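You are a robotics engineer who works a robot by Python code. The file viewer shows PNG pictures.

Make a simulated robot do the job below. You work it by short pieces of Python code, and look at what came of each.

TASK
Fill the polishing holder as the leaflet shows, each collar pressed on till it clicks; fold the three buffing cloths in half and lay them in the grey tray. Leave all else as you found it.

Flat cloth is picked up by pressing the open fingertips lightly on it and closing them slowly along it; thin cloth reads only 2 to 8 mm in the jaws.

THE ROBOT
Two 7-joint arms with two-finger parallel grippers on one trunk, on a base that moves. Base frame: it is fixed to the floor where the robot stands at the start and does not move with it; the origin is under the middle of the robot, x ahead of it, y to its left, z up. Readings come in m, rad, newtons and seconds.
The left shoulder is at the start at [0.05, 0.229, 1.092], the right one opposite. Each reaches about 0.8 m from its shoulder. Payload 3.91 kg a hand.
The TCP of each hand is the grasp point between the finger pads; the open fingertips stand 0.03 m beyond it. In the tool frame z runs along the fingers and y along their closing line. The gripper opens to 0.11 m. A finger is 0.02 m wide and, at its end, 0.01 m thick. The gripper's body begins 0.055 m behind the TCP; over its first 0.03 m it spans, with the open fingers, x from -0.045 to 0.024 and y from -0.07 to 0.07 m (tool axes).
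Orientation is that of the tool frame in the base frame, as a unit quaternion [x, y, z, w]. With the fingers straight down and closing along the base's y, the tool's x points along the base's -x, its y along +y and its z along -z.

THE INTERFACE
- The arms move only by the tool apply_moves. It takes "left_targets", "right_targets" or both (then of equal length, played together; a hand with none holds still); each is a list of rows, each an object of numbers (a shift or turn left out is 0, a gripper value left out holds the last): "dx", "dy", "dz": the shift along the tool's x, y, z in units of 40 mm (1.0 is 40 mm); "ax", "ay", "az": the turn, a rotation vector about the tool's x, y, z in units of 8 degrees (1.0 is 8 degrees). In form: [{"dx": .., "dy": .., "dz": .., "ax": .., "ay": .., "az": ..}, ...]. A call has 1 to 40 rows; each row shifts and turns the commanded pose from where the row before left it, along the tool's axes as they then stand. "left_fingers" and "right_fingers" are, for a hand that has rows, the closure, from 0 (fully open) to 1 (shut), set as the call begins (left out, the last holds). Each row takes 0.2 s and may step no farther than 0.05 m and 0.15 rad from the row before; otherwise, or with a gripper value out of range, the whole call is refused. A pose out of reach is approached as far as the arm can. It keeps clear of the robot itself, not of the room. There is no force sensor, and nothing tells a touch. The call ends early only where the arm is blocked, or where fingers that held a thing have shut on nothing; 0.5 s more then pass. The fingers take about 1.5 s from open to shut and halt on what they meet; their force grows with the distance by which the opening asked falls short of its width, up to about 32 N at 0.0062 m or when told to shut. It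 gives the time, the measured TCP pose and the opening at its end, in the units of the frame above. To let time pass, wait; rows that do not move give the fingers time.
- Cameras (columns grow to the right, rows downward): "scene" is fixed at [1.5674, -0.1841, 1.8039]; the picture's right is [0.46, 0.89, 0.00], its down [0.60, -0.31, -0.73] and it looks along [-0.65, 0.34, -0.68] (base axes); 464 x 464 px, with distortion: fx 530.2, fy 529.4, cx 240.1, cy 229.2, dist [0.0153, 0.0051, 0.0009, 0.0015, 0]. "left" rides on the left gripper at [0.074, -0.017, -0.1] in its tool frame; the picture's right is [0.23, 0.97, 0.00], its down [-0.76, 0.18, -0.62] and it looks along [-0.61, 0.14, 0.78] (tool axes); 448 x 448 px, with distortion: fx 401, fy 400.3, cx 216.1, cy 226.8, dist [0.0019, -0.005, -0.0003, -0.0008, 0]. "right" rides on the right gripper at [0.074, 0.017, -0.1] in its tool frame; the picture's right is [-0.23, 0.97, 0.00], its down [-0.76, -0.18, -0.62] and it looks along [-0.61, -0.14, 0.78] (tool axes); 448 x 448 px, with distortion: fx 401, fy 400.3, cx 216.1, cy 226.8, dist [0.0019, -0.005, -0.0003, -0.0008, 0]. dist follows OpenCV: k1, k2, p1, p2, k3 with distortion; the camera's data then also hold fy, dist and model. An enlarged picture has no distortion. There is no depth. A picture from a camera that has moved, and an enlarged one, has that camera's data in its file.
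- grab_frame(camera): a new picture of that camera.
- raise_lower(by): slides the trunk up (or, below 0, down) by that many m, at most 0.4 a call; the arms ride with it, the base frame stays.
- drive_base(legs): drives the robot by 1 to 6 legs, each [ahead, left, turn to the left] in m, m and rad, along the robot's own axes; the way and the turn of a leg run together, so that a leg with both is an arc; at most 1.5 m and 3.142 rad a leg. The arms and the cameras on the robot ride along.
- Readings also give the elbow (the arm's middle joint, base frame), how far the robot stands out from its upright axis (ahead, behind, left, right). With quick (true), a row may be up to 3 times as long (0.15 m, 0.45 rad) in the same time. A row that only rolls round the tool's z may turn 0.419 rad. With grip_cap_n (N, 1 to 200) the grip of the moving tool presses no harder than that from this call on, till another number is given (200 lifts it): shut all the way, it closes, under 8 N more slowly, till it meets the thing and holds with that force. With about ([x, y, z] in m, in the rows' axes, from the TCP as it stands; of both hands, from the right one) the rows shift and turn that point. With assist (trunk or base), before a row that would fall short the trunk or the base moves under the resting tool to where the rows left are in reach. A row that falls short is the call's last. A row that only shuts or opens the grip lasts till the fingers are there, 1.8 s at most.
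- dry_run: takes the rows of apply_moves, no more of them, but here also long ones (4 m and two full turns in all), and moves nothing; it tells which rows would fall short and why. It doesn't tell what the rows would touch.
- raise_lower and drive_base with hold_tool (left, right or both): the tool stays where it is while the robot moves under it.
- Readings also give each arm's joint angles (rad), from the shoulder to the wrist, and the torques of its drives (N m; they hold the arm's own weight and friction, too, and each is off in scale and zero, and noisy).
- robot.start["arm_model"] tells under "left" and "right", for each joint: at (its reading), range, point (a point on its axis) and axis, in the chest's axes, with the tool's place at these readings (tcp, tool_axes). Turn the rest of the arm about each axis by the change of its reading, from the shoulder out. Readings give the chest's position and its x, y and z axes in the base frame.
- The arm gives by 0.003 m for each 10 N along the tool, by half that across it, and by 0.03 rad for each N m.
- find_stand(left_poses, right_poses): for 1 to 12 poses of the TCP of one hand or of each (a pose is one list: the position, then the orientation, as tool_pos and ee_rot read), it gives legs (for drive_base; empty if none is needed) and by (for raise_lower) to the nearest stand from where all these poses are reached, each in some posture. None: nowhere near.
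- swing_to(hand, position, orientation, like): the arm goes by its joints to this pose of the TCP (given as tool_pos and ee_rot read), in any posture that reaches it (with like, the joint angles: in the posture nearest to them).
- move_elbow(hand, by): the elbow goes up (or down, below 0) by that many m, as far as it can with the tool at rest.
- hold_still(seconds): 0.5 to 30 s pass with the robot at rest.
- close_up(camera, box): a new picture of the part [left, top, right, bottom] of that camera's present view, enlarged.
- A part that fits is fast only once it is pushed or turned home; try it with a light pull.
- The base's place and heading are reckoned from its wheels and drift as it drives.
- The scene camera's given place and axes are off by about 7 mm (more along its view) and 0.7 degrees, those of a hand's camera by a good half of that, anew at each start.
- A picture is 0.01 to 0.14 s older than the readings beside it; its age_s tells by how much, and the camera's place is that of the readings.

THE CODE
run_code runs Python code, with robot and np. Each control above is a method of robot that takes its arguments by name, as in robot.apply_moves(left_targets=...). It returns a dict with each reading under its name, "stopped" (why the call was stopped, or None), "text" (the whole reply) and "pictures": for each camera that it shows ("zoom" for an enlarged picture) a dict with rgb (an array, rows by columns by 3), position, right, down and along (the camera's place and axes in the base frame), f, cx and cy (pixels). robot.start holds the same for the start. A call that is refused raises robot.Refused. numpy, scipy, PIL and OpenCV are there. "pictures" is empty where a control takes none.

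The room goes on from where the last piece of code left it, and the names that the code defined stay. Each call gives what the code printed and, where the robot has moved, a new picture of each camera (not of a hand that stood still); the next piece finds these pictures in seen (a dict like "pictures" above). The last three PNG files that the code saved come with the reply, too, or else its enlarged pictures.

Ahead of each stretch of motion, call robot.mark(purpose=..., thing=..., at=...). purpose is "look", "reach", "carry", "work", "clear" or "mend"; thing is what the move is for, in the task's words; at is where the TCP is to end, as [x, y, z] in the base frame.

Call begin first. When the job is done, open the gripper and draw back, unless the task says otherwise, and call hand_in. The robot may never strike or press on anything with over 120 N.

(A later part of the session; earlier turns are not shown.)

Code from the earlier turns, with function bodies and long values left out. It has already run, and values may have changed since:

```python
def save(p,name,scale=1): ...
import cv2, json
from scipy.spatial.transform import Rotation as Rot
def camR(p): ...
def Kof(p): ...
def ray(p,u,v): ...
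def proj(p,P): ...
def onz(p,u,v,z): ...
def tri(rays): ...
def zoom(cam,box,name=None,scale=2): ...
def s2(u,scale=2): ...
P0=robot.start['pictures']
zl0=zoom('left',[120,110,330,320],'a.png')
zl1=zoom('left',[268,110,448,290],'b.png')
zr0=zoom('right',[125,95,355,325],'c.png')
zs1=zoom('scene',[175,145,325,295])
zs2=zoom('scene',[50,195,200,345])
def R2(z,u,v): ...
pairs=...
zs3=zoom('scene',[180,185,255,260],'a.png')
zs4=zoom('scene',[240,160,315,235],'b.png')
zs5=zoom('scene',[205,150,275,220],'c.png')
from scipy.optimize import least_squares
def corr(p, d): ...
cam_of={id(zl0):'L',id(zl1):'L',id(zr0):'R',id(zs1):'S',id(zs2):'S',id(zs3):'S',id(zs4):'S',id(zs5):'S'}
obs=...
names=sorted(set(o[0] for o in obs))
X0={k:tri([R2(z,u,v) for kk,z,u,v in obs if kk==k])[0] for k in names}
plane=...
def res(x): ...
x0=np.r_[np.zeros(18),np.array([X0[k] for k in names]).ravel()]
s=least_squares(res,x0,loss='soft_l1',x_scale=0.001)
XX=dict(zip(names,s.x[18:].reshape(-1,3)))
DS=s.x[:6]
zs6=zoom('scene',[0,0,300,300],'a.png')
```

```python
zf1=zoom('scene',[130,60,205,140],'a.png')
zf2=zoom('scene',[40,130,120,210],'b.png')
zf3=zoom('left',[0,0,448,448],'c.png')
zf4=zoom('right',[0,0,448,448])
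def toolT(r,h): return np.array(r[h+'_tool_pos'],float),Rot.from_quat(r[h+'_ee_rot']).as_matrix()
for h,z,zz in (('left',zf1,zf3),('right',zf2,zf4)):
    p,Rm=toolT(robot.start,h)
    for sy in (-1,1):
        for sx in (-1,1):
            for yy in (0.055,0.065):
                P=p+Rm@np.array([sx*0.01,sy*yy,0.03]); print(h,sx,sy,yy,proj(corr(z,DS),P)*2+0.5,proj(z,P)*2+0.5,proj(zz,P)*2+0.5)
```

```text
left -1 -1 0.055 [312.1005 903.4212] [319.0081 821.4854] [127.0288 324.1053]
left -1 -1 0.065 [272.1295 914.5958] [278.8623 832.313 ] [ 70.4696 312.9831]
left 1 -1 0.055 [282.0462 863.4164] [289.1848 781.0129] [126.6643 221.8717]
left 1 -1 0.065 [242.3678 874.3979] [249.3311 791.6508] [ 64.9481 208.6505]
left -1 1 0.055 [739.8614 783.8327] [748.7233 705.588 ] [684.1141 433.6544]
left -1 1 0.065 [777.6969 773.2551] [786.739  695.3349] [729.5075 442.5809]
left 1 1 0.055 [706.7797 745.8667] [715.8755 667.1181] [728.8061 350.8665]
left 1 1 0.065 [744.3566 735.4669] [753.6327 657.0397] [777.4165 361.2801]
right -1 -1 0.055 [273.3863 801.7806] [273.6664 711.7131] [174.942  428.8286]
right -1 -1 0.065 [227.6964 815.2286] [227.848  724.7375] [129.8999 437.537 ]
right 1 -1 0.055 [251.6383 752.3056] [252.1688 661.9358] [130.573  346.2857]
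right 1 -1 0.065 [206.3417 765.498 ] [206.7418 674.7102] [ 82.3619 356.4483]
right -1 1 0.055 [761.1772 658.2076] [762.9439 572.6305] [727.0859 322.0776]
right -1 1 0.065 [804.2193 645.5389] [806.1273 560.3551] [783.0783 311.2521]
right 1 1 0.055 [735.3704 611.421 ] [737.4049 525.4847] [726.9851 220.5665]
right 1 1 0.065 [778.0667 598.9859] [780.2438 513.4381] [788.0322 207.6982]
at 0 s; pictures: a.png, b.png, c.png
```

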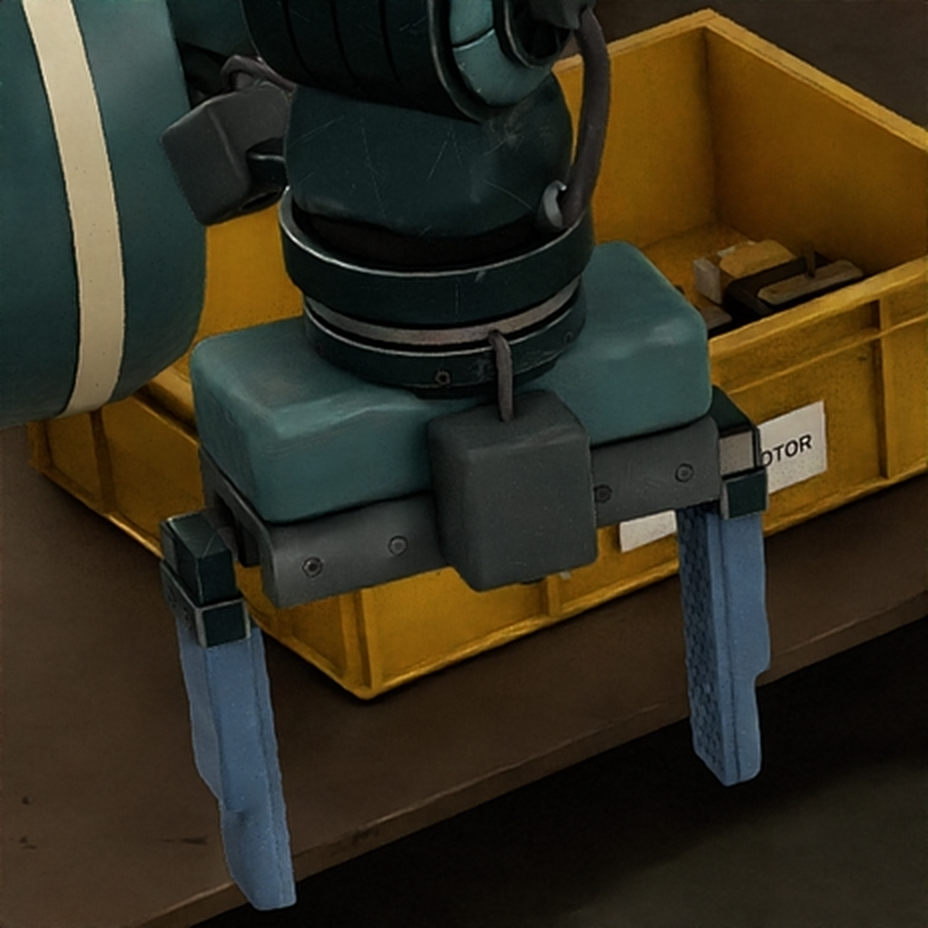

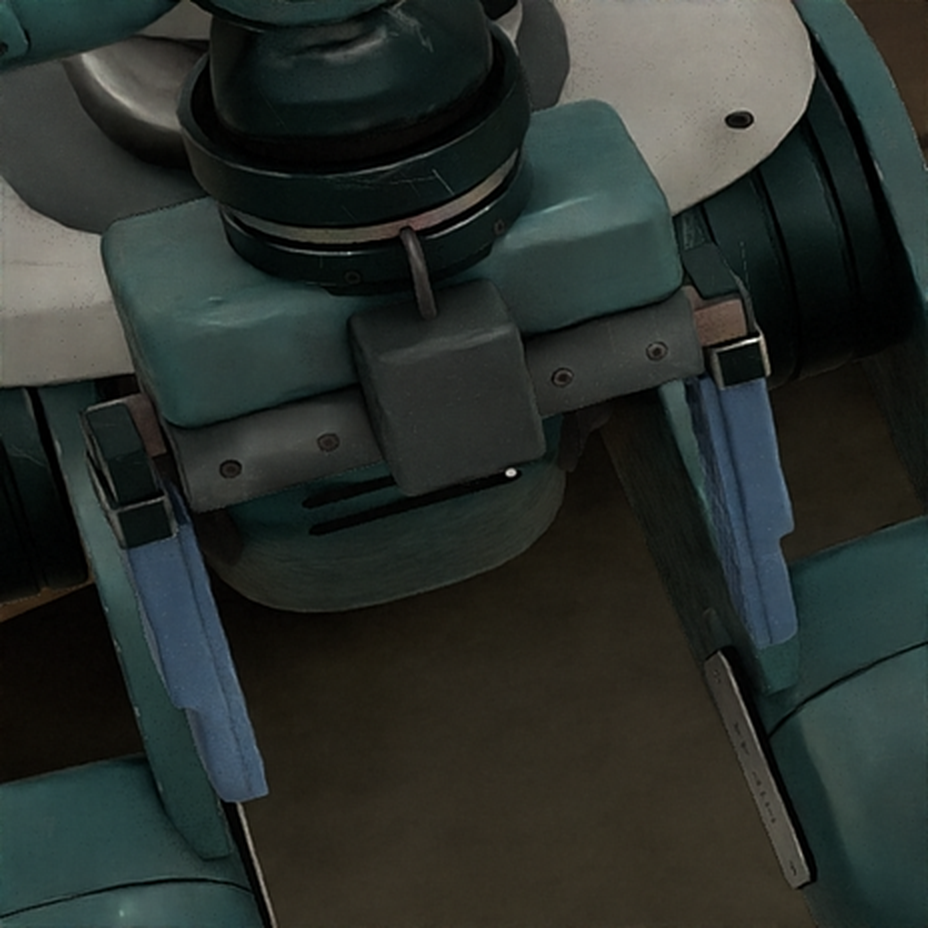

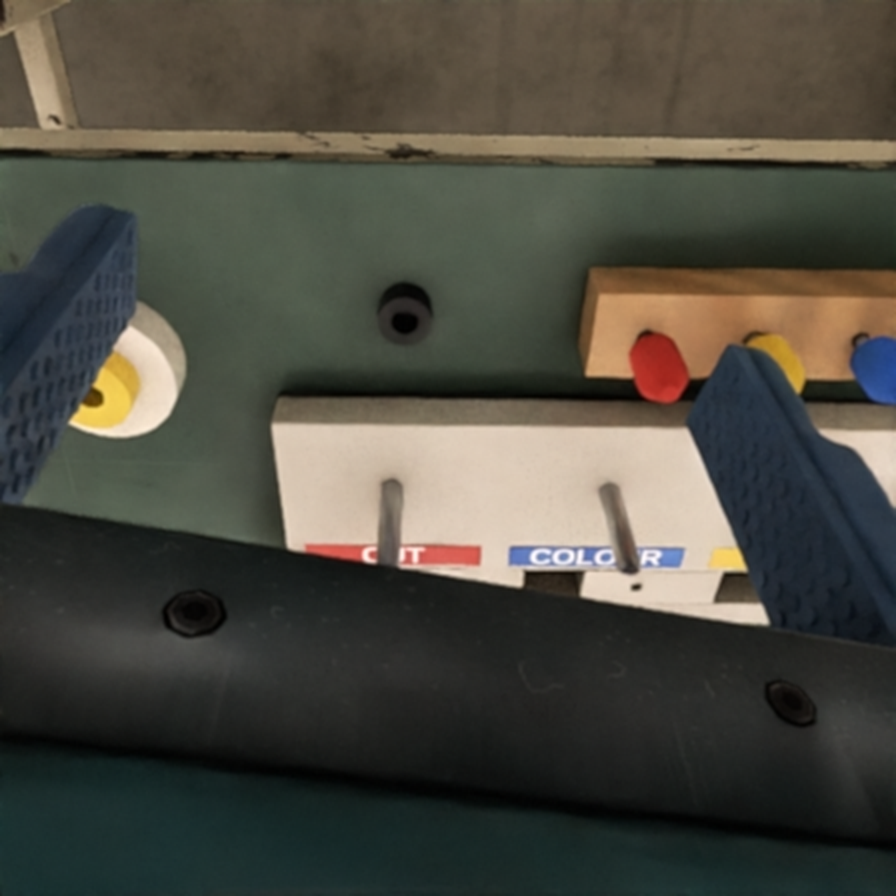

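```python
zc=zoom('scene',[105,180,385,460]); zt=zoom('scene',[284,110,464,290]); zlf=zoom('scene',[265,50,400,195])
def S(z,u,v,h,sc=2): return onz(corr(z,DS),s2(u,sc),s2(v,sc),h)
ZT=0.802
M={}
M['tab near right']=S(zs6,108,848,ZT); M['tab near l']=S(zs6,830,483,ZT); M['tab far right']=S(zc,232,914,ZT); M['tab far l']=S(zt,920,622,ZT)
for n,pts,z in (('red',[(41,553),(345,375),(569,611),(247,843)],zc),('blue',[(374,350),(616,200),(855,388),(604,572)],zc),('yel',[(80,644),(389,448),(765,683),(456,921)],zt)):
    for i,(u,v) in enumerate(pts): M[n+str(i)]=S(z,u,v,ZT+0.002)
for i,(u,v) in enumerate([(312,292),(555,150),(783,568)]): M['trayrim%d'%i]=S(zt,u,v,ZT+0.045)
M['traybot0']=S(zt,308,343,ZT);M['traybot2']=S(zt,770,622,ZT)
for n,(u,v) in {'wy':(665,208),'wb':(209,551),'wr':(452,682)}.items(): M[n]=S(zs2,u,v,ZT+0.04)
for i,(u,v) in enumerate([(94,832),(281,717),(330,762),(143,880)]): M['ybar%d'%i]=S(zs1,u,v,0.8286)
for i,(u,v) in enumerate([(192,377),(226,352),(362,420),(329,446)]): M['bbar%d'%i]=S(zt,u,v,0.8286)
M['leaf bl']=S(zlf,277,895,ZT); M['leaf br']=S(zlf,817,585,ZT); M['leaf back']=S(zlf,2,726,ZT)
M['pin3']=S(zs4,406,338,0.8333); M['pin3top']=S(zs4,414,148,0.89); M['pin1top']=S(zs3,394,240,0.89);M['pin2top']=S(zs3,788,32,0.89)
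M['hole1']=S(zs3,711,554,0.8333);M['hole2']=S(zs4,350,644,0.8333);M['hole3']=S(zs4,706,439,0.8333)
for i,(u,v) in enumerate([(439,660),(563,587),(638,651),(513,726)]): M['pk1_%d'%i]=S(zs3,u,v,0.8333)
for i,(u,v) in enumerate([(94,742),(210,675),(290,734),(172,803)]): M['pk2_%d'%i]=S(zs4,u,v,0.8333)
for i,(u,v) in enumerate([(464,530),(571,468),(651,522),(543,586)]): M['pk3_%d'%i]=S(zs4,u,v,0.8333)
M['hc0']=S(zs3,84,461,0.8333);M['hc1']=S(zs3,496,812,0.8333);M['hc2']=S(zs4,893,452,0.8333)
th=np.arctan2(-(M['tab far l']-M['tab far right'])[0],(M['tab far l']-M['tab far right'])[1]); print(np.degrees(th))
th2=np.arctan2(-(M['hc2']-M['hc1'])[0],(M['hc2']-M['hc1'])[1]); print(np.degrees(th2))
TH=th2
eW=np.array([np.cos(TH),np.sin(TH),0]); eU=np.array([-np.sin(TH),np.cos(TH),0]); eZ=np.array([0,0,1.])
def tf(P): return np.array([np.dot(P,eW),np.dot(P,eU),P[2]])
def ft(w,u,z): return w*eW+u*eU+z*eZ
for k,v in list(M.items())+list(XX.items()): print(k,v,'  wu',tf(v)[:2])
for (u,v,n) in ((680,37,'tr'),(77,296,'tl')):
    o,d=ray(corr(zlf,DS),s2(u),s2(v)); uu=tf(M['leaf br' if n=='tr' else 'leaf bl'])[1]
    t=(uu-o@eU)/(d@eU); print(n,tf(o+t*d))
```

```text
12.703856828281392
12.753573181894584
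tab near right [ 0.486 -0.223  0.802]   wu [ 0.4247 -0.3248]
tab near l [0.3066 0.5767 0.802 ]   wu [0.4263 0.4948]
tab far right [ 1.0954 -0.0861  0.802 ]   wu [ 1.0494 -0.3258]
tab far l [0.8802 0.8686 0.802 ]   wu [1.0503 0.6529]
red0 [ 0.8035 -0.1059  0.804 ]   wu [ 0.7603 -0.2807]
red1 [0.7561 0.1455 0.804 ]   wu [ 0.7696 -0.025 ]
red2 [1.0121 0.1888 0.804 ]   wu [ 1.0288 -0.0393]
red3 [ 1.0608 -0.062   0.804 ]   wu [ 1.021  -0.2947]
blue0 [0.7438 0.1756 0.804 ]   wu [0.7642 0.007 ]
blue1 [0.6887 0.425  0.804 ]   wu [0.7655 0.2625]
blue2 [0.9455 0.4741 0.804 ]   wu [1.0269 0.2537]
blue3 [0.9968 0.2253 0.804 ]   wu [ 1.0219 -0.0003]
yel0 [0.6821 0.4562 0.804 ]   wu [0.766  0.2944]
yel1 [0.6242 0.7057 0.804 ]   wu [0.7646 0.5505]
yel2 [0.8786 0.7592 0.804 ]   wu [1.0245 0.5465]
yel3 [0.9354 0.5105 0.804 ]   wu [1.025  0.2914]
trayrim0 [0.5222 0.7182 0.847 ]   wu [0.6679 0.5852]
trayrim1 [0.4682 0.9475 0.847 ]   wu [0.6659 0.8208]
trayrim2 [0.8455 0.789  0.847 ]   wu [0.9988 0.5829]
traybot0 [0.5157 0.7267 0.802 ]   wu [0.6634 0.5949]
traybot2 [0.8419 0.7971 0.802 ]   wu [0.9971 0.5916]
wy [0.5135 0.1075 0.842 ]   wu [ 0.5245 -0.0085]
wb [ 0.6183 -0.1242  0.842 ]   wu [ 0.5756 -0.2576]
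wr [ 0.7273 -0.0607  0.842 ]   wu [ 0.6959 -0.2198]
ybar0 [0.7147 0.1144 0.8286]   wu [ 0.7223 -0.0462]
ybar1 [0.692  0.2093 0.8286]   wu [0.7211 0.0514]
ybar2 [0.7247 0.2157 0.8286]   wu [0.7544 0.0504]
ybar3 [0.7474 0.1212 0.8286]   wu [ 0.7558 -0.0467]
bbar0 [0.5389 0.6227 0.8286]   wu [0.663  0.4884]
bbar1 [0.528  0.6543 0.8286]   wu [0.6594 0.5216]
bbar2 [0.6192 0.6859 0.8286]   wu [0.7554 0.5323]
bbar3 [0.6298 0.6548 0.8286]   wu [0.7588 0.4997]
leaf bl [0.5133 0.578  0.802 ]   wu [0.6282 0.4504]
leaf br [0.4218 0.9801 0.802 ]   wu [0.6277 0.8628]
leaf back [0.3286 0.5304 0.802 ]   wu [0.4376 0.4448]
pin3 [0.4933 0.4814 0.8333]   wu [0.5874 0.3607]
pin3top [0.4935 0.4813 0.89  ]   wu [0.5876 0.3605]
pin1top [0.5434 0.2587 0.89  ]   wu [0.5871 0.1324]
pin2top [0.5184 0.37   0.89  ]   wu [0.5873 0.2465]
hole1 [0.6116 0.3011 0.8333]   wu [0.663  0.1587]
hole2 [0.5863 0.4123 0.8333]   wu [0.6628 0.2727]
hole3 [0.5609 0.5244 0.8333]   wu [0.6628 0.3877]
pk1_0 [0.6142 0.2332 0.8333]   wu [0.6505 0.0919]
pk1_1 [0.6058 0.2674 0.8333]   wu [0.6499 0.1271]
pk1_2 [0.632  0.2726 0.8333]   wu [0.6766 0.1264]
pk1_3 [0.6404 0.2382 0.8333]   wu [0.6772 0.091 ]
pk2_0 [0.5887 0.3444 0.8333]   wu [0.6502 0.2059]
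pk2_1 [0.5807 0.3787 0.8333]   wu [0.65   0.2412]
pk2_2 [0.6071 0.3847 0.8333]   wu [0.6771 0.2412]
pk2_3 [0.6151 0.3499 0.8333]   wu [0.6772 0.2055]
pk3_0 [0.5631 0.4564 0.8333]   wu [0.65   0.3208]
pk3_1 [0.5551 0.4904 0.8333]   wu [0.6497 0.3558]
pk3_2 [0.5812 0.4964 0.8333]   wu [0.6765 0.3559]
pk3_3 [0.5894 0.462  0.8333]   wu [0.6768 0.3205]
hc0 [0.5175 0.1912 0.8333]   wu [0.547  0.0723]
hc1 [0.6623 0.2234 0.8333]   wu [0.6953 0.0717]
hc2 [0.586  0.5608 0.8333]   wu [0.6953 0.4176]
bh1 [0.4281 0.3524 0.8321]   wu [0.4953 0.2492]
bh2 [0.4174 0.4005 0.8322]   wu [0.4955 0.2985]
bh3 [0.4068 0.4484 0.8321]   wu [0.4957 0.3475]
block a [0.4125 0.3239 0.832 ]   wu [0.4738 0.2248]
block b [0.4545 0.3333 0.8321]   wu [0.5169 0.2247]
blue lbl a [0.5701 0.3308 0.8333]   wu [0.629  0.1968]
blue lbl b [0.548  0.4267 0.8333]   wu [0.6287 0.2952]
blue lbl c [0.5634 0.4302 0.8332]   wu [0.6445 0.2953]
blue lbl d [0.585  0.3342 0.8334]   wu [0.6444 0.1968]
collarA [ 0.4773 -0.033   0.8205]   wu [ 0.4583 -0.1375]
collarB [ 0.5249 -0.1193  0.8205]   wu [ 0.4856 -0.2322]
collarL [0.4525 0.2447 0.8205]   wu [0.4953 0.1388]
cut1 [0.5072 0.0047 0.8286]   wu [ 0.4958 -0.1074]
cut2 [0.5247 0.0311 0.8285]   wu [ 0.5187 -0.0855]
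cut3 [ 0.6074 -0.0212  0.8286]   wu [ 0.5877 -0.1548]
cut4 [ 0.5895 -0.0484  0.8288]   wu [ 0.5643 -0.1773]
holder corner [0.5167 0.1916 0.833 ]   wu [0.5463 0.0728]
hole2 [0.5857 0.4126 0.8331]   wu [0.6623 0.2731]
pin1 base [0.5438 0.2579 0.8333]   wu [0.5873 0.1314]
pin2 base [0.5186 0.3698 0.8333]   wu [0.5874 0.2462]
pin2 top [0.5184 0.3698 0.8899]   wu [0.5872 0.2462]
red lbl a [0.5952 0.2191 0.8333]   wu [0.6288 0.0824]
red lbl b [0.5734 0.3152 0.8333]   wu [0.6288 0.1809]
red lbl c [0.5886 0.3186 0.8334]   wu [0.6444 0.1808]
redpt tip [0.4282 0.3525 0.8783]   wu [0.4955 0.2492]
yel lbl a [0.5448 0.4422 0.8333]   wu [0.629 0.311]
yel lbl d [0.5601 0.4458 0.8333]   wu [0.6447 0.3111]
tr [0.4837 0.8628 1.0603]
tl [0.4756 0.4504 1.0564]
at 0 s; pictures: 024_zoom.png, 025_zoom.png, 026_zoom.png
```

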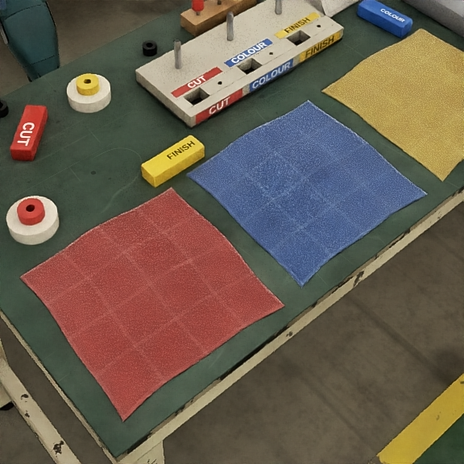

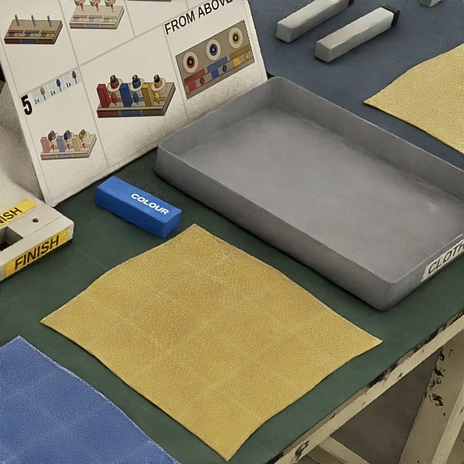

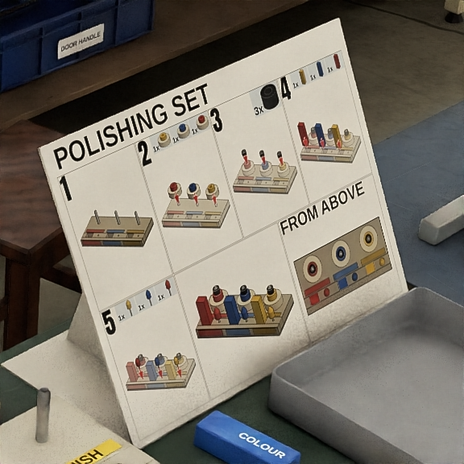

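```python
AM=robot.start['arm_model']
def Rz(a): return Rot.from_rotvec([0,0,a]).as_matrix()
RT=Rz(TH)   # table frame -> base
def ori(yaw=0,pitch=0,roll=0):
    # table frame; yaw about Z (deg); pitch>0: fingers point forward (away from camera side)
    R0=np.array([[-1,0,0],[0,1,0],[0,0,-1.]]).T
    return RT@Rz(np.radians(yaw))@Rot.from_rotvec([0,-np.radians(pitch),0]).as_matrix()@Rot.from_rotvec([np.radians(roll),0,0]).as_matrix()@R0
def pose(w,u,z,yaw=0,pitch=0,roll=0): return list(ft(w,u,z))+list(Rot.from_matrix(ori(yaw,pitch,roll)).as_quat())
print(ori(0,35)[:,2],tf(ori(0,35)[:,0]))
for name,L,Rr in [('w.7',[pose(.70,.2,.85)],None),('w.8',[pose(.80,.2,.85)],None),('w.85',[pose(.85,.2,.85)],None),('w.9',[pose(.90,.2,.85)],None),('w.95',[pose(.95,.2,.85)],None),('w1.0',[pose(1.0,.2,.85)],None),
   ('bluebar',[pose(.745,.515,.83,7,-45)],None),('bluebarV',[pose(.709,.51,.83,7,0)],None),
   ('all',[pose(.5245,-.0085,.86),pose(.587,.361,.93),pose(.709,.51,.83,7,0),pose(.738,.045,.83,90,-50)],[pose(.696,-.22,.86),pose(.587,.246,.93),pose(.486,-.232,.84),pose(.57,-.16,.83,-45,-50)])]:
    kw={}
    if L: kw['left_poses']=L
    if Rr: kw['right_poses']=Rr
    try:
        r=robot.find_stand(**kw); print(name,r['text'])
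    except Exception as e: print(name,e)
print(r.keys())
```

```text
[ 0.5594  0.1266 -0.8192] [-0.8192 -0.     -0.5736]
w.7 legs: [[0.15, 0.0, 0.0]]
by: 0.0
w.8 legs: [[0.225, 0.075, 0.0]]
by: 0.0
w.85 legs: [[0.225, 0.075, 0.0], [0.0, 0.0, -0.262]]
by: 0.0
w.9 legs: [[0.225, 0.075, 0.0], [0.0, 0.0, -0.262]]
by: 0.0
w.95 legs: [[0.225, 0.15, 0.0], [0.0, 0.0, -1.047]]
by: -0.2
w1.0 legs: [[1.2, 0.3, 0.0]]
by: 0.0
bluebar legs: [[0.15, 0.45, 0.0], [0.0, 0.0, -0.262]]
by: -0.1
bluebarV legs: [[0.15, 0.15, 0.0]]
by: 0.0
all legs: [[0.15, 0.15, 0.0], [0.0, 0.0, 0.262]]
by: 0.0
dict_keys(['stopped', 'text', 'legs', 'by', 'pictures'])
at 0 s; pictures: scene
```

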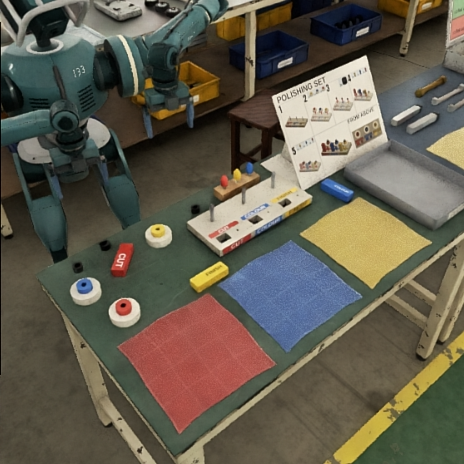

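```python
import time
def rotm(ax,a):
    ax=np.array(ax,float); ax/=np.linalg.norm(ax); K=np.array([[0,-ax[2],ax[1]],[ax[2],0,-ax[0]],[-ax[1],ax[0],0]])
    return np.eye(3)+np.sin(a)*K+(1-np.cos(a))*K@K
def fk(h,q):
    m=AM[h]; Rm=np.eye(3); t=np.zeros(3); pts=[]; axs=[]
    for i in range(7):
        p=np.array(m['point'][i]); pts.append(Rm@p+t); axs.append(Rm@np.array(m['axis'][i]))
        Ri=rotm(m['axis'][i],q[i]-m['at'][i]); t=Rm@(p-Ri@p)+t; Rm=Rm@Ri
    return Rm@np.array(m['tcp'])+t, Rm@np.array(m['tool_axes']).T, np.array(pts), np.array(axs)
def ik_all(h,pc,Rc,n=40,seed=0):
    # pose in chest frame; returns a set of solutions
    rng=np.random.default_rng(seed); lo,hi=np.array(AM[h]['range']).T; out=[]
    for k in range(n):
        q=lo+(hi-lo)*(0.1+0.8*rng.random(7))
        for it in range(60):
            p,Rm,pts,axs=fk(h,q); e=np.r_[pc-p,0.3*Rot.from_matrix(Rc@Rm.T).as_rotvec()]
            if np.linalg.norm(e)<3e-4: out.append((q.copy(),pts[3])); break
            J=np.r_[np.cross(axs,p-pts).T,0.3*axs.T]
            dq=J.T@np.linalg.solve(J@J.T+1e-4*np.eye(6),e); dq*=min(1,0.5/np.abs(dq).max()); q=np.clip(q+dq,lo+0.03,hi-0.03)
    return out
def check(h,st,w,u,z,yaw=0,pitch=0,n=20,show=4):
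    w0,u0,hd,zc_=st; Rb=Rz(TH+np.radians(hd)); c=ft(w0,u0,zc_)
    sol=ik_all(h,Rb.T@(ft(w,u,z)-c),Rb.T@ori(yaw,pitch),n)
    sol.sort(key=lambda s:s[1][2])
    print(h,(w,u,z,yaw,pitch),len(sol))
    for i in sorted(set(np.linspace(0,len(sol)-1,min(show,len(sol))).astype(int))):
        q,e=sol[i]; print('    ',np.round(q,2),np.round(tf(Rb@e+c),2))
st=(0.21,0.10,0,1.092)
check('left',st,.5245,-.0085,.856); check('left',st,.587,.361,.89); check('left',st,.709,.51,.835,7); check('left',st,.738,.045,.83,90,-50);check('left',st,.648,.338,.90,0,35)
check('right',st,.696,-.22,.856);check('right',st,.587,.246,.89);check('right',st,.57,-.16,.83,-45,-55);check('right',st,.648,.109,.9,0,35)
print(robot.dry_run(left_targets=[{'dx':-1,'dz':1}])['text'])
```

```text
left (0.5245, -0.0085, 0.856, 0, 0) 8
     [ 1.02 -0.12 -1.25  1.71  1.03 -1.98  1.63] [0.52 0.27 0.94]
     [ 1.02 -0.12 -1.25  1.71  1.03 -1.98  1.63] [0.52 0.27 0.94]
     [ 1.17 -0.08 -1.38  1.71 -1.94  1.83 -1.44] [0.54 0.28 0.98]
     [ 2.15 -0.31 -2.18  1.71 -0.94  0.82 -1.57] [0.51 0.22 1.24]
left (0.587, 0.361, 0.89, 0, 0) 10
     [ 0.78  0.94 -0.66  2.14  1.3  -1.98  0.93] [0.41 0.57 0.97]
     [ 0.9   1.02 -0.82  2.14 -1.78  1.88 -2.18] [0.41 0.58 0.99]
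     [ 2.33  0.91 -2.54  2.14 -1.34  1.08 -2.19] [0.42 0.57 1.22]
     [-0.62  2.54  0.27  2.14  2.08 -0.76  0.79] [0.43 0.5  1.29]
left (0.709, 0.51, 0.835, 7, 0) 10
     [ 0.74  0.8  -0.41  1.42  0.92 -1.9   0.3 ] [0.42 0.54 0.94]
     [ 0.85  0.92 -0.66  1.42 -2.03  1.78 -2.76] [0.42 0.57 0.97]
     [ 1.73 -0.25  2.02  1.42 -1.8  -1.19 -0.97] [0.56 0.27 1.13]
     [-1.    2.4   0.31  1.42  2.26 -0.9   0.28] [0.47 0.53 1.2 ]
left (0.738, 0.045, 0.83, 90, -50) 10
     [ 0.64 -0.29 -0.06  1.26 -2.48  1.68 -1.2 ] [0.45 0.24 0.87]
     [ 0.8   0.12 -0.68  1.26 -1.88  1.31 -0.95] [0.49 0.35 0.89]
     [ 1.15  0.33 -1.34  1.26 -1.31  0.9  -0.94] [0.54 0.41 0.97]
     [ 1.8   0.07 -2.54  1.26 -2.64 -0.58  1.22] [0.57 0.34 1.15]
left (0.648, 0.338, 0.9, 0, 35) 9
     [ 0.36  0.46 -0.2   2.32 -2.73  1.92 -2.66] [0.38 0.46 0.84]
     [ 0.73  1.01 -0.77  2.32 -2.38  1.57 -2.13] [0.39 0.58 0.97]
     [ 2.28  0.92 -2.54  2.32 -2.23  0.92 -1.55] [0.42 0.57 1.21]
     [-0.66  2.54  0.29  2.32  0.82 -0.64  1.92] [0.43 0.5  1.28]
right (0.696, -0.22, 0.856, 0, 0) 9
     [ 0.78  0.74 -0.53  1.63  0.99 -1.98  0.47] [ 0.44 -0.33  0.94]
     [ 0.8   0.77 -0.57  1.63 -2.11  1.95 -2.66] [ 0.44 -0.34  0.94]
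     [ 2.09  0.8  -2.5   1.63  1.95 -1.04  0.56] [ 0.46 -0.34  1.19]
     [-0.92  2.52  0.35  1.63  2.22 -0.86  0.43] [ 0.48 -0.3   1.23]
right (0.587, 0.246, 0.89, 0, 0) 6
     [ 1.12 -0.27 -1.13  1.37 -2.16  1.98 -1.72] [ 0.53 -0.03  0.97]
     [ 1.12 -0.27 -1.13  1.37  0.98 -1.98  1.42] [ 0.53 -0.03  0.97]
     [ 1.35 -0.2  -1.38  1.37 -1.83  1.75 -1.62] [ 0.55 -0.05  1.03]
     [ 2.04 -0.32 -2.11  1.37  2.24 -1.06  1.38] [ 0.52 -0.01  1.21]
right (0.57, -0.16, 0.83, -45, -55) 11
     [ 0.59  0.85 -0.6   1.53 -1.22  1.98 -1.76] [ 0.39 -0.36  0.93]
     [ 0.59  0.85 -0.6   1.53  1.93 -1.98  1.38] [ 0.39 -0.36  0.93]
     [ 0.71  0.94 -0.81  1.53 -1.12  1.87 -1.81] [ 0.4  -0.37  0.95]
     [ 1.85  0.86 -2.54  1.52 -0.37  1.38 -2.33] [ 0.47 -0.36  1.13]
right (0.648, 0.109, 0.9, 0, 35) 6
     [ 0.36 -0.37 -0.61  1.98 -0.48 -1.93  0.38] [ 0.38 -0.01  0.83]
     [ 1.03  0.19 -1.19  1.98 -2.65  1.93 -1.81] [ 0.53 -0.17  0.94]
     [ 1.37  0.26 -1.5   1.98 -2.36  1.72 -1.52] [ 0.56 -0.19  1.03]
     [ 2.2  -0.02 -2.26  1.98 -1.87  0.94 -1.05] [ 0.52 -0.11  1.26]
every row is in reach
at 0 s; pictures: scene
```

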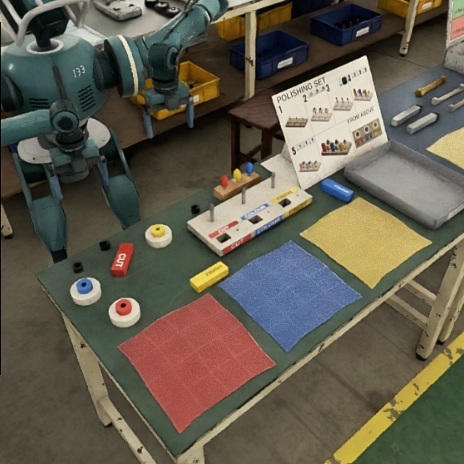

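```python
def ik_from(h,q0,pc,Rc,elb=None,iters=150):
    lo,hi=np.array(AM[h]['range']).T; q=np.array(q0,float)
    for it in range(iters):
        p,Rm,pts,axs=fk(h,q); e=np.r_[pc-p,0.3*Rot.from_matrix(Rc@Rm.T).as_rotvec()]
        J=np.r_[np.cross(axs,p-pts).T,0.3*axs.T]; Ji=J.T@np.linalg.inv(J@J.T+1e-4*np.eye(6))
        g=0.02*(1/np.maximum(q-lo,0.02)**2-1/np.maximum(hi-q,0.02)**2)*(it<iters-15)
        dq=Ji@e+(np.eye(7)-Ji@J)@np.clip(g,-0.1,0.1); dq*=min(1,0.2/np.abs(dq).max()); q=np.clip(q+dq,lo+0.01,hi-0.01)
    p,Rm,pts,axs=fk(h,q)
    return q,np.linalg.norm(pc-p),np.minimum(q-lo,hi-q).min(),pts[3]
tasks=[('wy',.5245,-.0085,.856,10,0),('wb',.5756,-.2576,.856,10,0),('wr',.696,-.22,.856,10,0),('p1',.587,.13,.93,10,0),('p3',.587,.361,.96,20,0),('cA',.458,-.1375,.84,10,0),('cB',.486,-.232,.84,10,0),('cL',.495,.139,.84,10,0),
('rbar',.57,-.16,.83,-45,-55),('ybar+',.738,.04,.83,90,-55),('ybar-',.738,-.04,.83,-90,-55),('pk1',.648,.109,.9,0,35),('pk3',.648,.338,.93,0,35),('pk2v',.6635,.2235,.94,0,0),('ptb',.4955,.3475,.92,20,0),('h3',.663,.388,.91,20,0)]
for st in [(0.21,0.15,10,1.092),(0.21,0.18,10,1.092),(0.21,0.15,17,1.092)]:
    print(st); w0,u0,hd,zc_=st; Rb=Rz(TH+np.radians(hd)); c=ft(w0,u0,zc_)
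    for n,w,u,z,yaw,pi in tasks:
        q,e,mg,el=ik_from('right',AM['right']['at'],Rb.T@(ft(w,u,z)-c),Rb.T@ori(yaw,pi))
        print('  ',n,np.round(q,2),round(e,3),round(mg,2),np.round(tf(Rb@el+c),2))
for zz in (0.45,0.55,0.65): print(zz,[np.round(tf(S(zs6,u,v,zz)),2) for u,v in ((703,350),(833,392),(822,270))])
```

```text
(0.21, 0.15, 10, 1.092)
   wy [ 1.5   1.12 -1.7   2.48 -1.75  1.48 -1.77] 0.0 0.04 [ 0.5  -0.31  1.08]
   wb [ 0.56  1.87 -0.91  2.1  -1.51  1.17 -2.83] 0.0 0.17 [ 0.32 -0.37  1.16]
   wr [ 1.27  1.38 -1.37  1.72 -1.64  1.49 -2.8 ] 0.0 0.2 [ 0.43 -0.35  1.07]
   p1 [ 1.85  0.56 -1.78  2.05 -1.39  1.41 -1.69] 0.0 0.46 [ 0.58 -0.17  1.16]
   p3 [ 1.87 -0.2  -1.74  1.24 -1.22  1.46 -1.92] 0.0 0.2 [0.57 0.06 1.18]
   cA [ 0.44  1.94 -0.94  2.5  -1.85  1.06 -2.22] 0.066 0.01 [ 0.32 -0.36  1.18]
   cB [ 0.61  2.08 -1.17  2.41 -1.63  0.94 -2.71] 0.0 0.11 [ 0.28 -0.35  1.21]
   cL [ 1.61  0.45 -1.85  2.28 -1.71  1.35 -1.3 ] 0.0 0.23 [ 0.6  -0.13  1.1 ]
   rbar [ 0.9   1.39 -1.28  1.58 -0.84  1.67 -2.11] 0.0 0.34 [ 0.41 -0.35  1.05]
   ybar+ [ 1.61  0.1  -2.21  1.15 -1.63  1.9  -2.99] 0.0 0.01 [ 0.61 -0.03  1.09]
   ybar- [ 0.85  1.11 -1.06  1.45 -0.88  1.09 -1.45] 0.0 0.92 [ 0.47 -0.31  1.  ]
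   pk1 [ 1.79  0.59 -1.93  2.25 -2.17  1.46 -1.21] 0.0 0.27 [ 0.59 -0.17  1.14]
   pk3 [ 1.85 -0.16 -1.86  1.52 -1.87  1.43 -1.24] 0.0 0.24 [0.58 0.05 1.17]
   pk2v [ 1.83  0.24 -1.78  1.53 -1.31  1.44 -1.72] 0.0 0.57 [ 0.6  -0.07  1.17]
   ptb [ 1.83 -0.2  -1.73  1.57 -1.31  1.37 -1.59] 0.0 0.21 [0.57 0.06 1.17]
   h3 [ 1.67 -0.36 -1.74  0.75 -1.36  1.5  -2.22] 0.0 0.04 [0.55 0.11 1.12]
(0.21, 0.18, 10, 1.092)
   wy [ 1.39  1.26 -1.59  2.5  -1.76  1.5  -1.89] 0.0 0.02 [ 0.46 -0.3   1.07]
   wb [ 0.62  1.9  -0.99  2.03 -1.47  1.15 -2.95] 0.0 0.05 [ 0.31 -0.34  1.17]
   wr [ 1.2   1.41 -1.29  1.67 -1.64  1.49 -2.89] 0.0 0.11 [ 0.42 -0.32  1.07]
   p1 [ 1.85  0.67 -1.78  2.12 -1.4   1.43 -1.73] 0.0 0.4 [ 0.57 -0.17  1.16]
   p3 [ 1.88 -0.09 -1.73  1.39 -1.23  1.44 -1.88] 0.0 0.31 [0.58 0.06 1.18]
   cA [ 0.5   2.04 -1.06  2.5  -1.8   0.97 -2.37] 0.047 0.01 [ 0.3  -0.33  1.21]
   cB [ 0.69  2.12 -1.26  2.33 -1.58  0.94 -2.85] 0.0 0.15 [ 0.26 -0.32  1.21]
   cL [ 1.6   0.57 -1.85  2.36 -1.74  1.37 -1.34] 0.0 0.16 [ 0.59 -0.14  1.09]
   rbar [ 0.86  1.41 -1.24  1.51 -0.85  1.73 -2.18] 0.0 0.27 [ 0.41 -0.33  1.05]
   ybar+ [ 1.65  0.17 -2.26  1.24 -1.62  1.86 -2.99] 0.0 0.01 [ 0.61 -0.02  1.1 ]
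   ybar- [ 0.84  1.14 -1.05  1.41 -0.84  1.14 -1.52] 0.0 0.86 [ 0.46 -0.29  1.  ]
   pk1 [ 1.75  0.71 -1.9   2.31 -2.21  1.47 -1.28] 0.0 0.2 [ 0.57 -0.18  1.13]
   pk3 [ 1.86 -0.07 -1.86  1.64 -1.89  1.43 -1.21] 0.0 0.33 [0.58 0.05 1.17]
   pk2v [ 1.84  0.33 -1.79  1.62 -1.32  1.43 -1.72] 0.0 0.57 [ 0.6  -0.07  1.17]
   ptb [ 1.83 -0.1  -1.73  1.7  -1.33  1.36 -1.56] 0.0 0.3 [0.58 0.07 1.17]
   h3 [ 1.69 -0.22 -1.75  0.96 -1.35  1.47 -2.15] 0.0 0.18 [0.58 0.1  1.13]
(0.21, 0.15, 17, 1.092)
   wy [ 1.31  1.31 -1.53  2.5  -1.78  1.51 -1.75] 0.022 0.01 [ 0.5  -0.31  1.07]
   wb [ 0.78  2.05 -1.22  2.15 -1.48  1.07 -2.89] 0.0 0.12 [ 0.33 -0.35  1.19]
   wr [ 0.7   1.6  -0.87  1.81 -1.59  1.4  -2.8 ] 0.0 0.2 [ 0.43 -0.35  1.1 ]
   p1 [ 1.85  0.73 -1.78  2.16 -1.41  1.44 -1.61] 0.0 0.35 [ 0.61 -0.17  1.16]
   p3 [ 1.87 -0.04 -1.74  1.39 -1.24  1.45 -1.82] 0.0 0.36 [0.6  0.06 1.18]
   cA [ 0.57  2.19 -1.24  2.5  -1.89  0.88 -2.26] 0.097 0.01 [ 0.32 -0.33  1.23]
   cB [ 0.58  2.28 -1.34  2.44 -1.61  0.74 -2.77] 0.0 0.07 [ 0.3  -0.32  1.25]
   cL [ 1.59  0.58 -1.85  2.38 -1.75  1.37 -1.21] 0.0 0.14 [ 0.63 -0.12  1.09]
   rbar [ 0.51  1.59 -1.02  1.65 -0.75  1.57 -2.22] 0.0 0.43 [ 0.43 -0.35  1.09]
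   ybar+ [ 1.63  0.29 -2.21  1.32 -1.62  1.91 -2.99] 0.0 0.01 [ 0.63 -0.04  1.1 ]
   ybar- [ 0.66  1.31 -0.95  1.56 -0.77  1.01 -1.52] 0.0 0.96 [ 0.48 -0.32  1.02]
   pk1 [ 1.8   0.74 -1.95  2.35 -2.19  1.52 -1.16] 0.0 0.16 [ 0.61 -0.17  1.14]
   pk3 [ 1.86 -0.02 -1.88  1.63 -1.87  1.46 -1.15] 0.0 0.38 [0.6  0.06 1.18]
   pk2v [ 1.84  0.41 -1.79  1.67 -1.33  1.44 -1.63] 0.0 0.57 [ 0.63 -0.07  1.17]
   ptb [ 1.82 -0.06 -1.73  1.68 -1.34  1.37 -1.49] 0.0 0.34 [0.6  0.07 1.16]
   h3 [ 1.69 -0.15 -1.75  0.98 -1.36  1.47 -2.09] 0.0 0.25 [0.59 0.1  1.12]
0.45 [array([-0.36,  0.96,  0.45]), array([-0.13,  1.03,  0.45]), array([-0.44,  1.29,  0.45])]
0.55 [array([-0.23,  0.85,  0.55]), array([-0.01,  0.91,  0.55]), array([-0.3 ,  1.15,  0.55])]
0.65 [array([-0.09,  0.74,  0.65]), array([0.11, 0.8 , 0.65]), array([-0.15,  1.02,  0.65])]
at 0 s; pictures: none, as the robot has not moved
```

```python
for q4 in (0.035,0.6,1.0,2.3,2.4,2.513):
    q=np.array(AM['right']['at']); q[3]=q4; _,_,pts,_=fk('right',q); print(q4,np.linalg.norm(pts[5]-pts[1]))
def wrist(w,u,z,yaw,pi): return ft(w,u,z)-0.19*ori(yaw,pi)[:,2]
W=np.array([wrist(*t[1:]) for t in tasks if t[0]!='ybar+']+[wrist(.458,-.1375,.93,0,0),wrist(.5245,-.0085,.95,0,0)])
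best=[]
for w0 in np.arange(0.12,0.226,0.015):
  for u0 in np.arange(0.05,0.34,0.015):
    for hd in range(-10,35,3):
      for zc_ in np.arange(1.09,1.281,0.03):
        Rb=Rz(TH+np.radians(hd)); d=(W-ft(w0,u0,zc_))@Rb-np.array([0.05,-0.229,0]); n=np.linalg.norm(d,axis=1)
        best.append((min(n.min()-0.28,0.605-n.max(),0.42-d[:,1].max()),w0,u0,hd,zc_))
best.sort(reverse=True); print(np.array(best[:15]))
```

```text
0.035 0.6105887564070474
0.6 0.5945721379156328
1.0 0.5545170766644054
2.3 0.2858454435160703
2.4 0.25850095075850676
2.513 0.22683441646762897
[[ 0.0164  0.15    0.26    5.      1.09  ]
 [ 0.0155  0.18    0.26   -4.      1.09  ]
 [ 0.0139  0.15    0.245   2.      1.09  ]
 [ 0.0138  0.12    0.245  11.      1.09  ]
 [ 0.0131  0.165   0.275   2.      1.09  ]
 [ 0.013   0.135   0.26    8.      1.09  ]
 [ 0.0128  0.135   0.245   8.      1.09  ]
 [ 0.0127  0.195   0.275  -7.      1.09  ]
 [ 0.0126  0.135   0.26   11.      1.12  ]
 [ 0.0123  0.12    0.245  14.      1.09  ]
 [ 0.0121  0.165   0.26   -1.      1.09  ]
 [ 0.0119  0.165   0.245  -1.      1.09  ]
 [ 0.0118  0.165   0.26    2.      1.09  ]
 [ 0.0117  0.195   0.275  -4.      1.12  ]
 [ 0.0116  0.12    0.26   14.      1.09  ]]
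at 0 s; pictures: none, as the robot has not moved
```

```python
from scipy.spatial.transform import Slerp
ST={'r':robot.start}
def cur(h): return toolT(ST['r'],h)
def dense(p0,R0,wps,blend=0.03,n=60):
    # wps: list of (p,R[,speed(m/row) on the segment up to it[,blend]])
    P=[np.array(p0,float)]+[np.array(w[0],float) for w in wps]
    Rs=[R0]
    for w in wps: Rs.append(Rs[-1] if w[1] is None else w[1])
    V=[w[2] if len(w)>2 and w[2] else 0.042 for w in wps]
    B=[w[3] if len(w)>3 else blend for w in wps]
    sl=Slerp(np.arange(len(P)),Rot.from_matrix(np.array(Rs)))
    T=np.linspace(0,len(P)-1,n*(len(P)-1)+1)
    L=[np.linalg.norm(P[i+1]-P[i]) for i in range(len(P)-1)]
    pos=[];vel=[]
    for t in T:
        i=min(int(t),len(P)-2); f=t-i; p=P[i]+(P[i+1]-P[i])*f
        for k in (i,i+1):
            if 0<k<len(P)-1 and B[k-1]>0 and L[k-1]>1e-4 and L[k]>1e-4:
                a=min(B[k-1]/L[k-1],0.5); b=min(B[k-1]/L[k],0.5)
                if k-a<=t<=k+b:
                    s=0.5*(t-(k-a))/a if t<=k else 0.5+0.5*(t-k)/b
                    A=P[k]+(P[k-1]-P[k])*a; C=P[k]+(P[k+1]-P[k])*b
                    p=(1-s)**2*A+2*s*(1-s)*P[k]+s*s*C
        pos.append(p); vel.append(V[i])
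    return np.array(pos),sl(T),np.array(vel)
def timing(pos,rots,vel,astep=0.125,acc=0.016):
    d=np.linalg.norm(np.diff(pos,axis=0),axis=1); a=(rots[1:]*rots[:-1].inv()).magnitude()
    ds=np.maximum(np.maximum(d,a*0.042/astep),1e-7); vm=np.minimum(0.042,vel[1:]*ds/np.maximum(d,1e-9))
    v=np.r_[0.006,vm]; v[-1]=min(v[-1],0.004)
    for i in range(1,len(v)): v[i]=min(v[i],np.sqrt(v[i-1]**2+2*acc*ds[i-1]))
    for i in range(len(v)-2,-1,-1): v[i]=min(v[i],np.sqrt(v[i+1]**2+2*acc*ds[i]))
    return np.r_[0,np.cumsum(ds/(0.5*(v[1:]+v[:-1])))]
def sample(pos,rots,t,N):
    tt=np.linspace(0,t[-1],N+1)
    return np.array([np.interp(tt,t,pos[:,k]) for k in range(3)]).T, Slerp(t,rots)(np.clip(tt,0,t[-1]))
def torows(P,Q):
    rows=[]; Ms=Q.as_matrix()
    for i in range(1,len(P)):
        d=Ms[i-1].T@(P[i]-P[i-1])/0.04; a=np.degrees(Rot.from_matrix(Ms[i-1].T@Ms[i]).as_rotvec())/8
        rows.append(dict(dx=float(d[0]),dy=float(d[1]),dz=float(d[2]),ax=float(a[0]),ay=float(a[1]),az=float(a[2])))
    return rows
def plan(**hw):
    D={}; 
    for h,wps in hw.items():
        if wps is None: continue
        p,Rm=cur(h); pos,rots,vel=dense(p,Rm,wps); D[h]=(pos,rots,timing(pos,rots,vel))
    N=max(1,int(np.ceil(max(v[2][-1] for v in D.values()))))
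    return {h:torows(*sample(*v,N)) for h,v in D.items()}
def report(r,hs=('left','right')):
    ST['r']=r
    if r.get('stopped'): print('STOPPED',r['stopped'])
    for h in hs:
        p,Rm=cur(h); e=Rot.from_matrix(RT.T@Rm@(RT.T@ori()).T).as_euler('ZYX',degrees=True)
        print(h,'wuz',tf(p),'yaw,pitch,roll',np.round([e[0],-e[1],e[2]],2),'open',r[h+'_opening'],'elbow',np.round(tf(np.array(r[h+'_elbow'])),2),'q',np.round(r[h+'_joint angles'],2),'tau',r[h+'_joint torques'])
    print('t',r['clock'],'chest',tf(np.array(r['chest position'])))
def clo(w): return float(np.clip(1-w/0.11,0,1))
def go(left=None,right=None,lf=None,rf=None,dry=False,pre=0,post=0,quiet=False,**kw):
    rows=plan(left=left,right=right)
    rows={h:[{'dx':0.0}]*pre+v+[{'dx':0.0}]*post for h,v in rows.items()}
    N=len(next(iter(rows.values())))
    if dry:
        print(N,robot.dry_run(**{h+'_targets':v[:40] for h,v in rows.items()})['text']); return
    for k in range(0,N,40):
        a={h+'_targets':v[k:k+40] for h,v in rows.items()}
        if lf is not None and k==0: a['left_fingers']=clo(lf)
        if rf is not None and k==0: a['right_fingers']=clo(rf)
        r=robot.apply_moves(**a,**kw); ST['r']=r
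        if r.get('stopped'): break
    if not quiet or r.get('stopped'): report(r,tuple(rows))
    return r
def grip(h,w,n=1,**kw):
    r=robot.apply_moves(**{h+'_targets':[{'dx':0.0}]*n,h+'_fingers':clo(w)},**kw); report(r,(h,)); return r
def drive_to(w,u,hd):
    x,y,a=ST['r']['robot x, y, heading']; tgt=ft(w,u,0); dth=(TH+np.radians(hd)-a+np.pi)%(2*np.pi)-np.pi
    d=Rz(a).T@(tgt-np.array([x,y,0]))
    Vm=np.eye(2) if abs(dth)<1e-6 else np.array([[np.sin(dth),-(1-np.cos(dth))],[1-np.cos(dth),np.sin(dth)]])/dth
    al=np.linalg.solve(Vm,d[:2]); return [float(al[0]),float(al[1]),float(dth)]
pL=np.array([0.33,0.345,1.15])
go(left=[(pL,None)],dry=True)
robot.mark(purpose='clear',thing='leaflet',at=list(pL))
r=go(left=[(pL,None)]); print(r['text'])
print(drive_to(0.18,0.23,5))
```

```text
6 every row is in reach
left wuz [0.3978 0.2642 1.1499] yaw,pitch,roll [-12.87   0.11   0.  ] open 0.11 elbow [0.2  0.47 1.24] q [-0.16  2.05  0.71  1.88  2.21 -1.86  0.62] tau [6.02, 8.67, 4.32, -2.97, -0.03, 0.05, 0.13]
t 1.6 chest [0.     0.0001 1.092 ]
clock: 1.6
left_tool_pos: [0.3297, 0.3455, 1.1499]
left_ee_rot: [0.001, 1.0, 0.0, 0.001]
left_opening: 0.11
left_joint angles: [-0.162, 2.049, 0.714, 1.883, 2.208, -1.862, 0.621]
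left_joint torques: [6.02, 8.67, 4.32, -2.97, -0.03, 0.05, 0.13]
left_elbow: [0.0899, 0.4981, 1.242]
right_tool_pos: [0.4145, -0.0436, 0.99]
right_ee_rot: [0.001, 1.0, -0.001, 0.004]
right_opening: 0.11
right_joint angles: [1.716, 0.4, -1.461, 1.77, -1.414, 1.707, -1.754]
right_joint torques: [14.4, -0.64, 6.27, -0.48, 0.04, 0.09, 0.06]
right_elbow: [0.3399, -0.331, 1.1358]
left joints allow a turn about the tool's z of: [3.665, -2.793]
trunk travel left (down, up): [-0.312, 0.191]
robot x, y, heading: [-0.0021, 0.0003, -0.002]
stands out: [0.46, 0.3, 0.57, 0.39]
chest position: [-0.0, 0.0001, 1.092]
chest axes: [[1.0, 0.0, 0.0001], [0.0, 1.0, 0.0], [-0.0001, 0.0, 1.0]]
[0.16649890329819958, 0.24216933857730755, 0.3118583060178266]
at 2 s; pictures: scene, left
```

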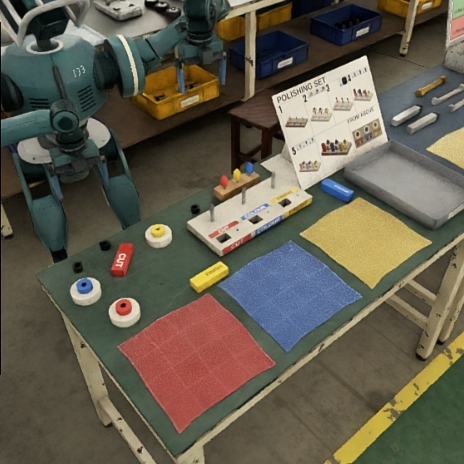

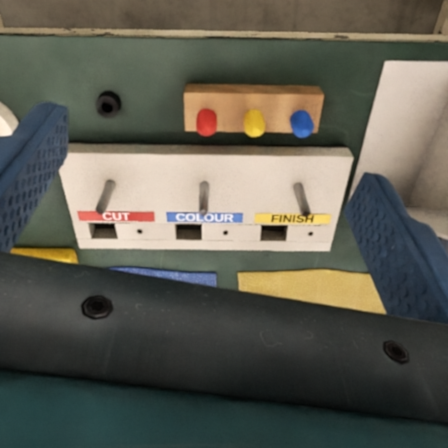

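```python
rL1=ST['r']
zl2=zoom('left',[50,80,230,260],'a.png'); zl3=zoom('left',[178,78,358,258],'b.png')
```

```text
at 2 s; pictures: a.png, b.png
```

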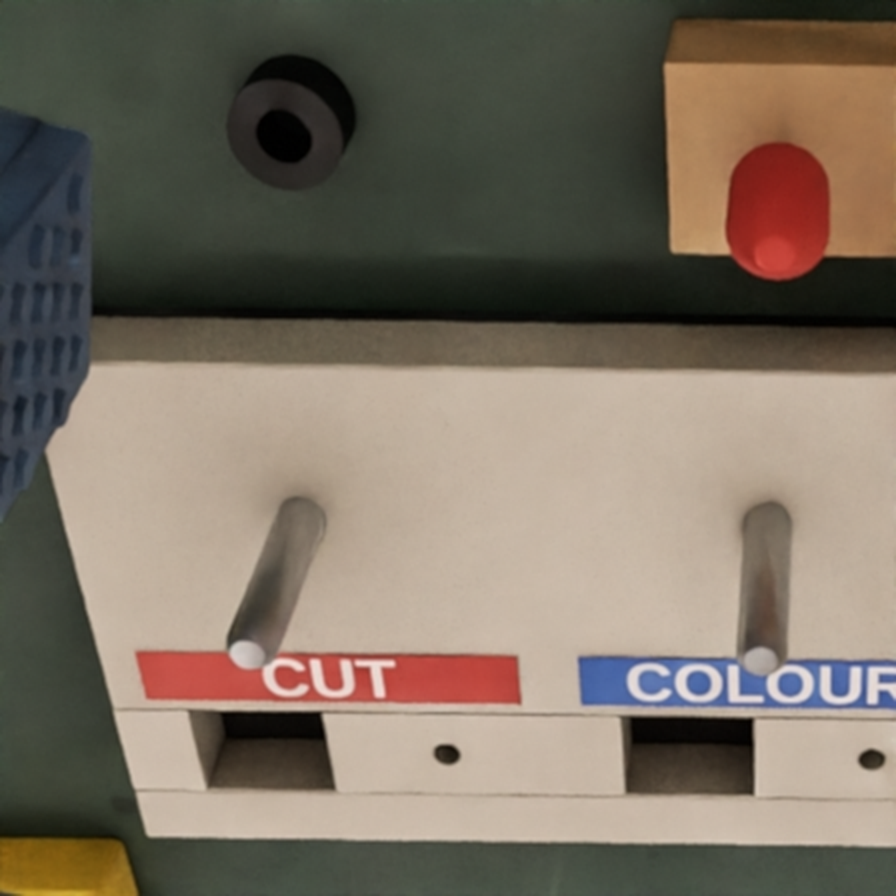

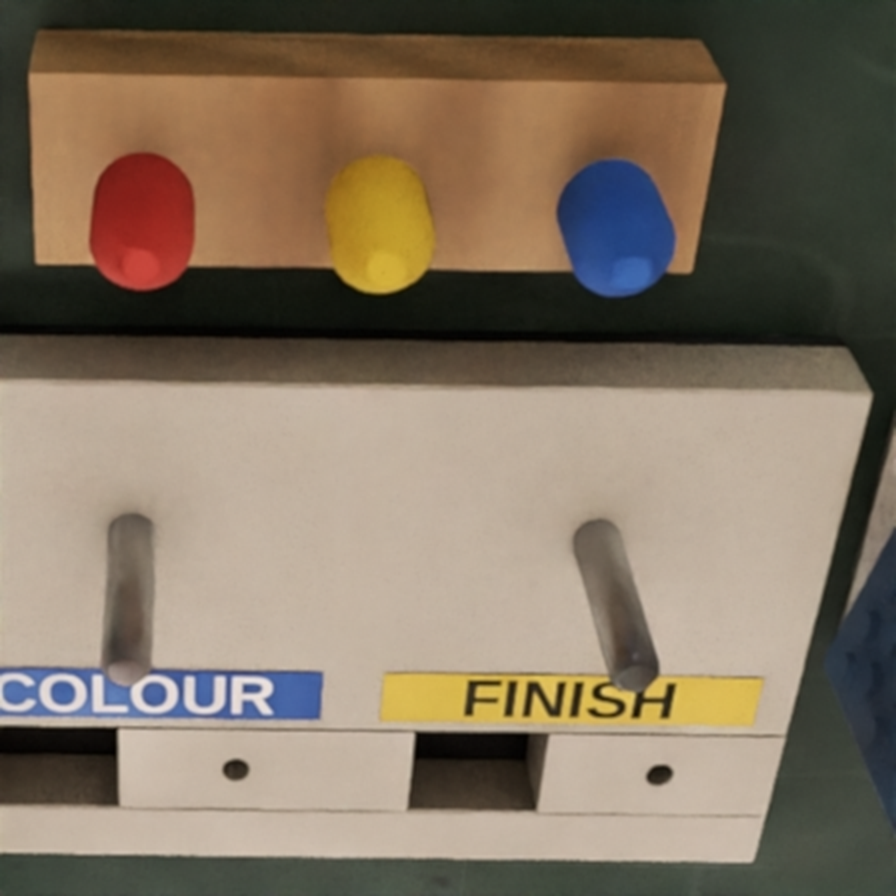

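```python
leg=drive_to(0.18,0.23,5)
robot.mark(purpose='reach',thing='polishing holder',at=list(ft(0.597,0.223,0.99)))
r=robot.drive_base(legs=[leg]); report(r); print(r['robot x, y, heading'],r['stands out'])
rR1=r
zr1=zoom('right',[0,0,448,448],'a.png')
zr2=zoom('right',[0,0,230,230]);zr3=zoom('right',[218,30,448,260]);zr4=zoom('right',[110,90,340,320])
zf5=zoom('scene',[170,70,290,190],'b.png')
```

```text
left wuz [0.4736 0.6033 1.15  ] yaw,pitch,roll [5.19 0.15 0.21] open 0.11 elbow [0.22 0.73 1.24] q [-0.16  2.05  0.71  1.88  2.21 -1.86  0.62] tau [6.21, 8.13, 4.56, -3.02, 0.03, 0.04, 0.11]
right wuz [0.5937 0.2242 0.99  ] yaw,pitch,roll [ 5.19  0.45 -0.07] open 0.11 elbow [ 0.55 -0.07  1.14] q [ 1.72  0.4  -1.46  1.77 -1.41  1.71 -1.75] tau [14.17, -0.1, 6.24, -0.19, -0.03, -0.04, 0.06]
t 4.4 chest [0.1769 0.2292 1.0921]
[0.12, 0.2603, 0.311] [0.46, 0.3, 0.57, 0.39]
at 4 s; pictures: scene, right, left, a.png, b.png
```

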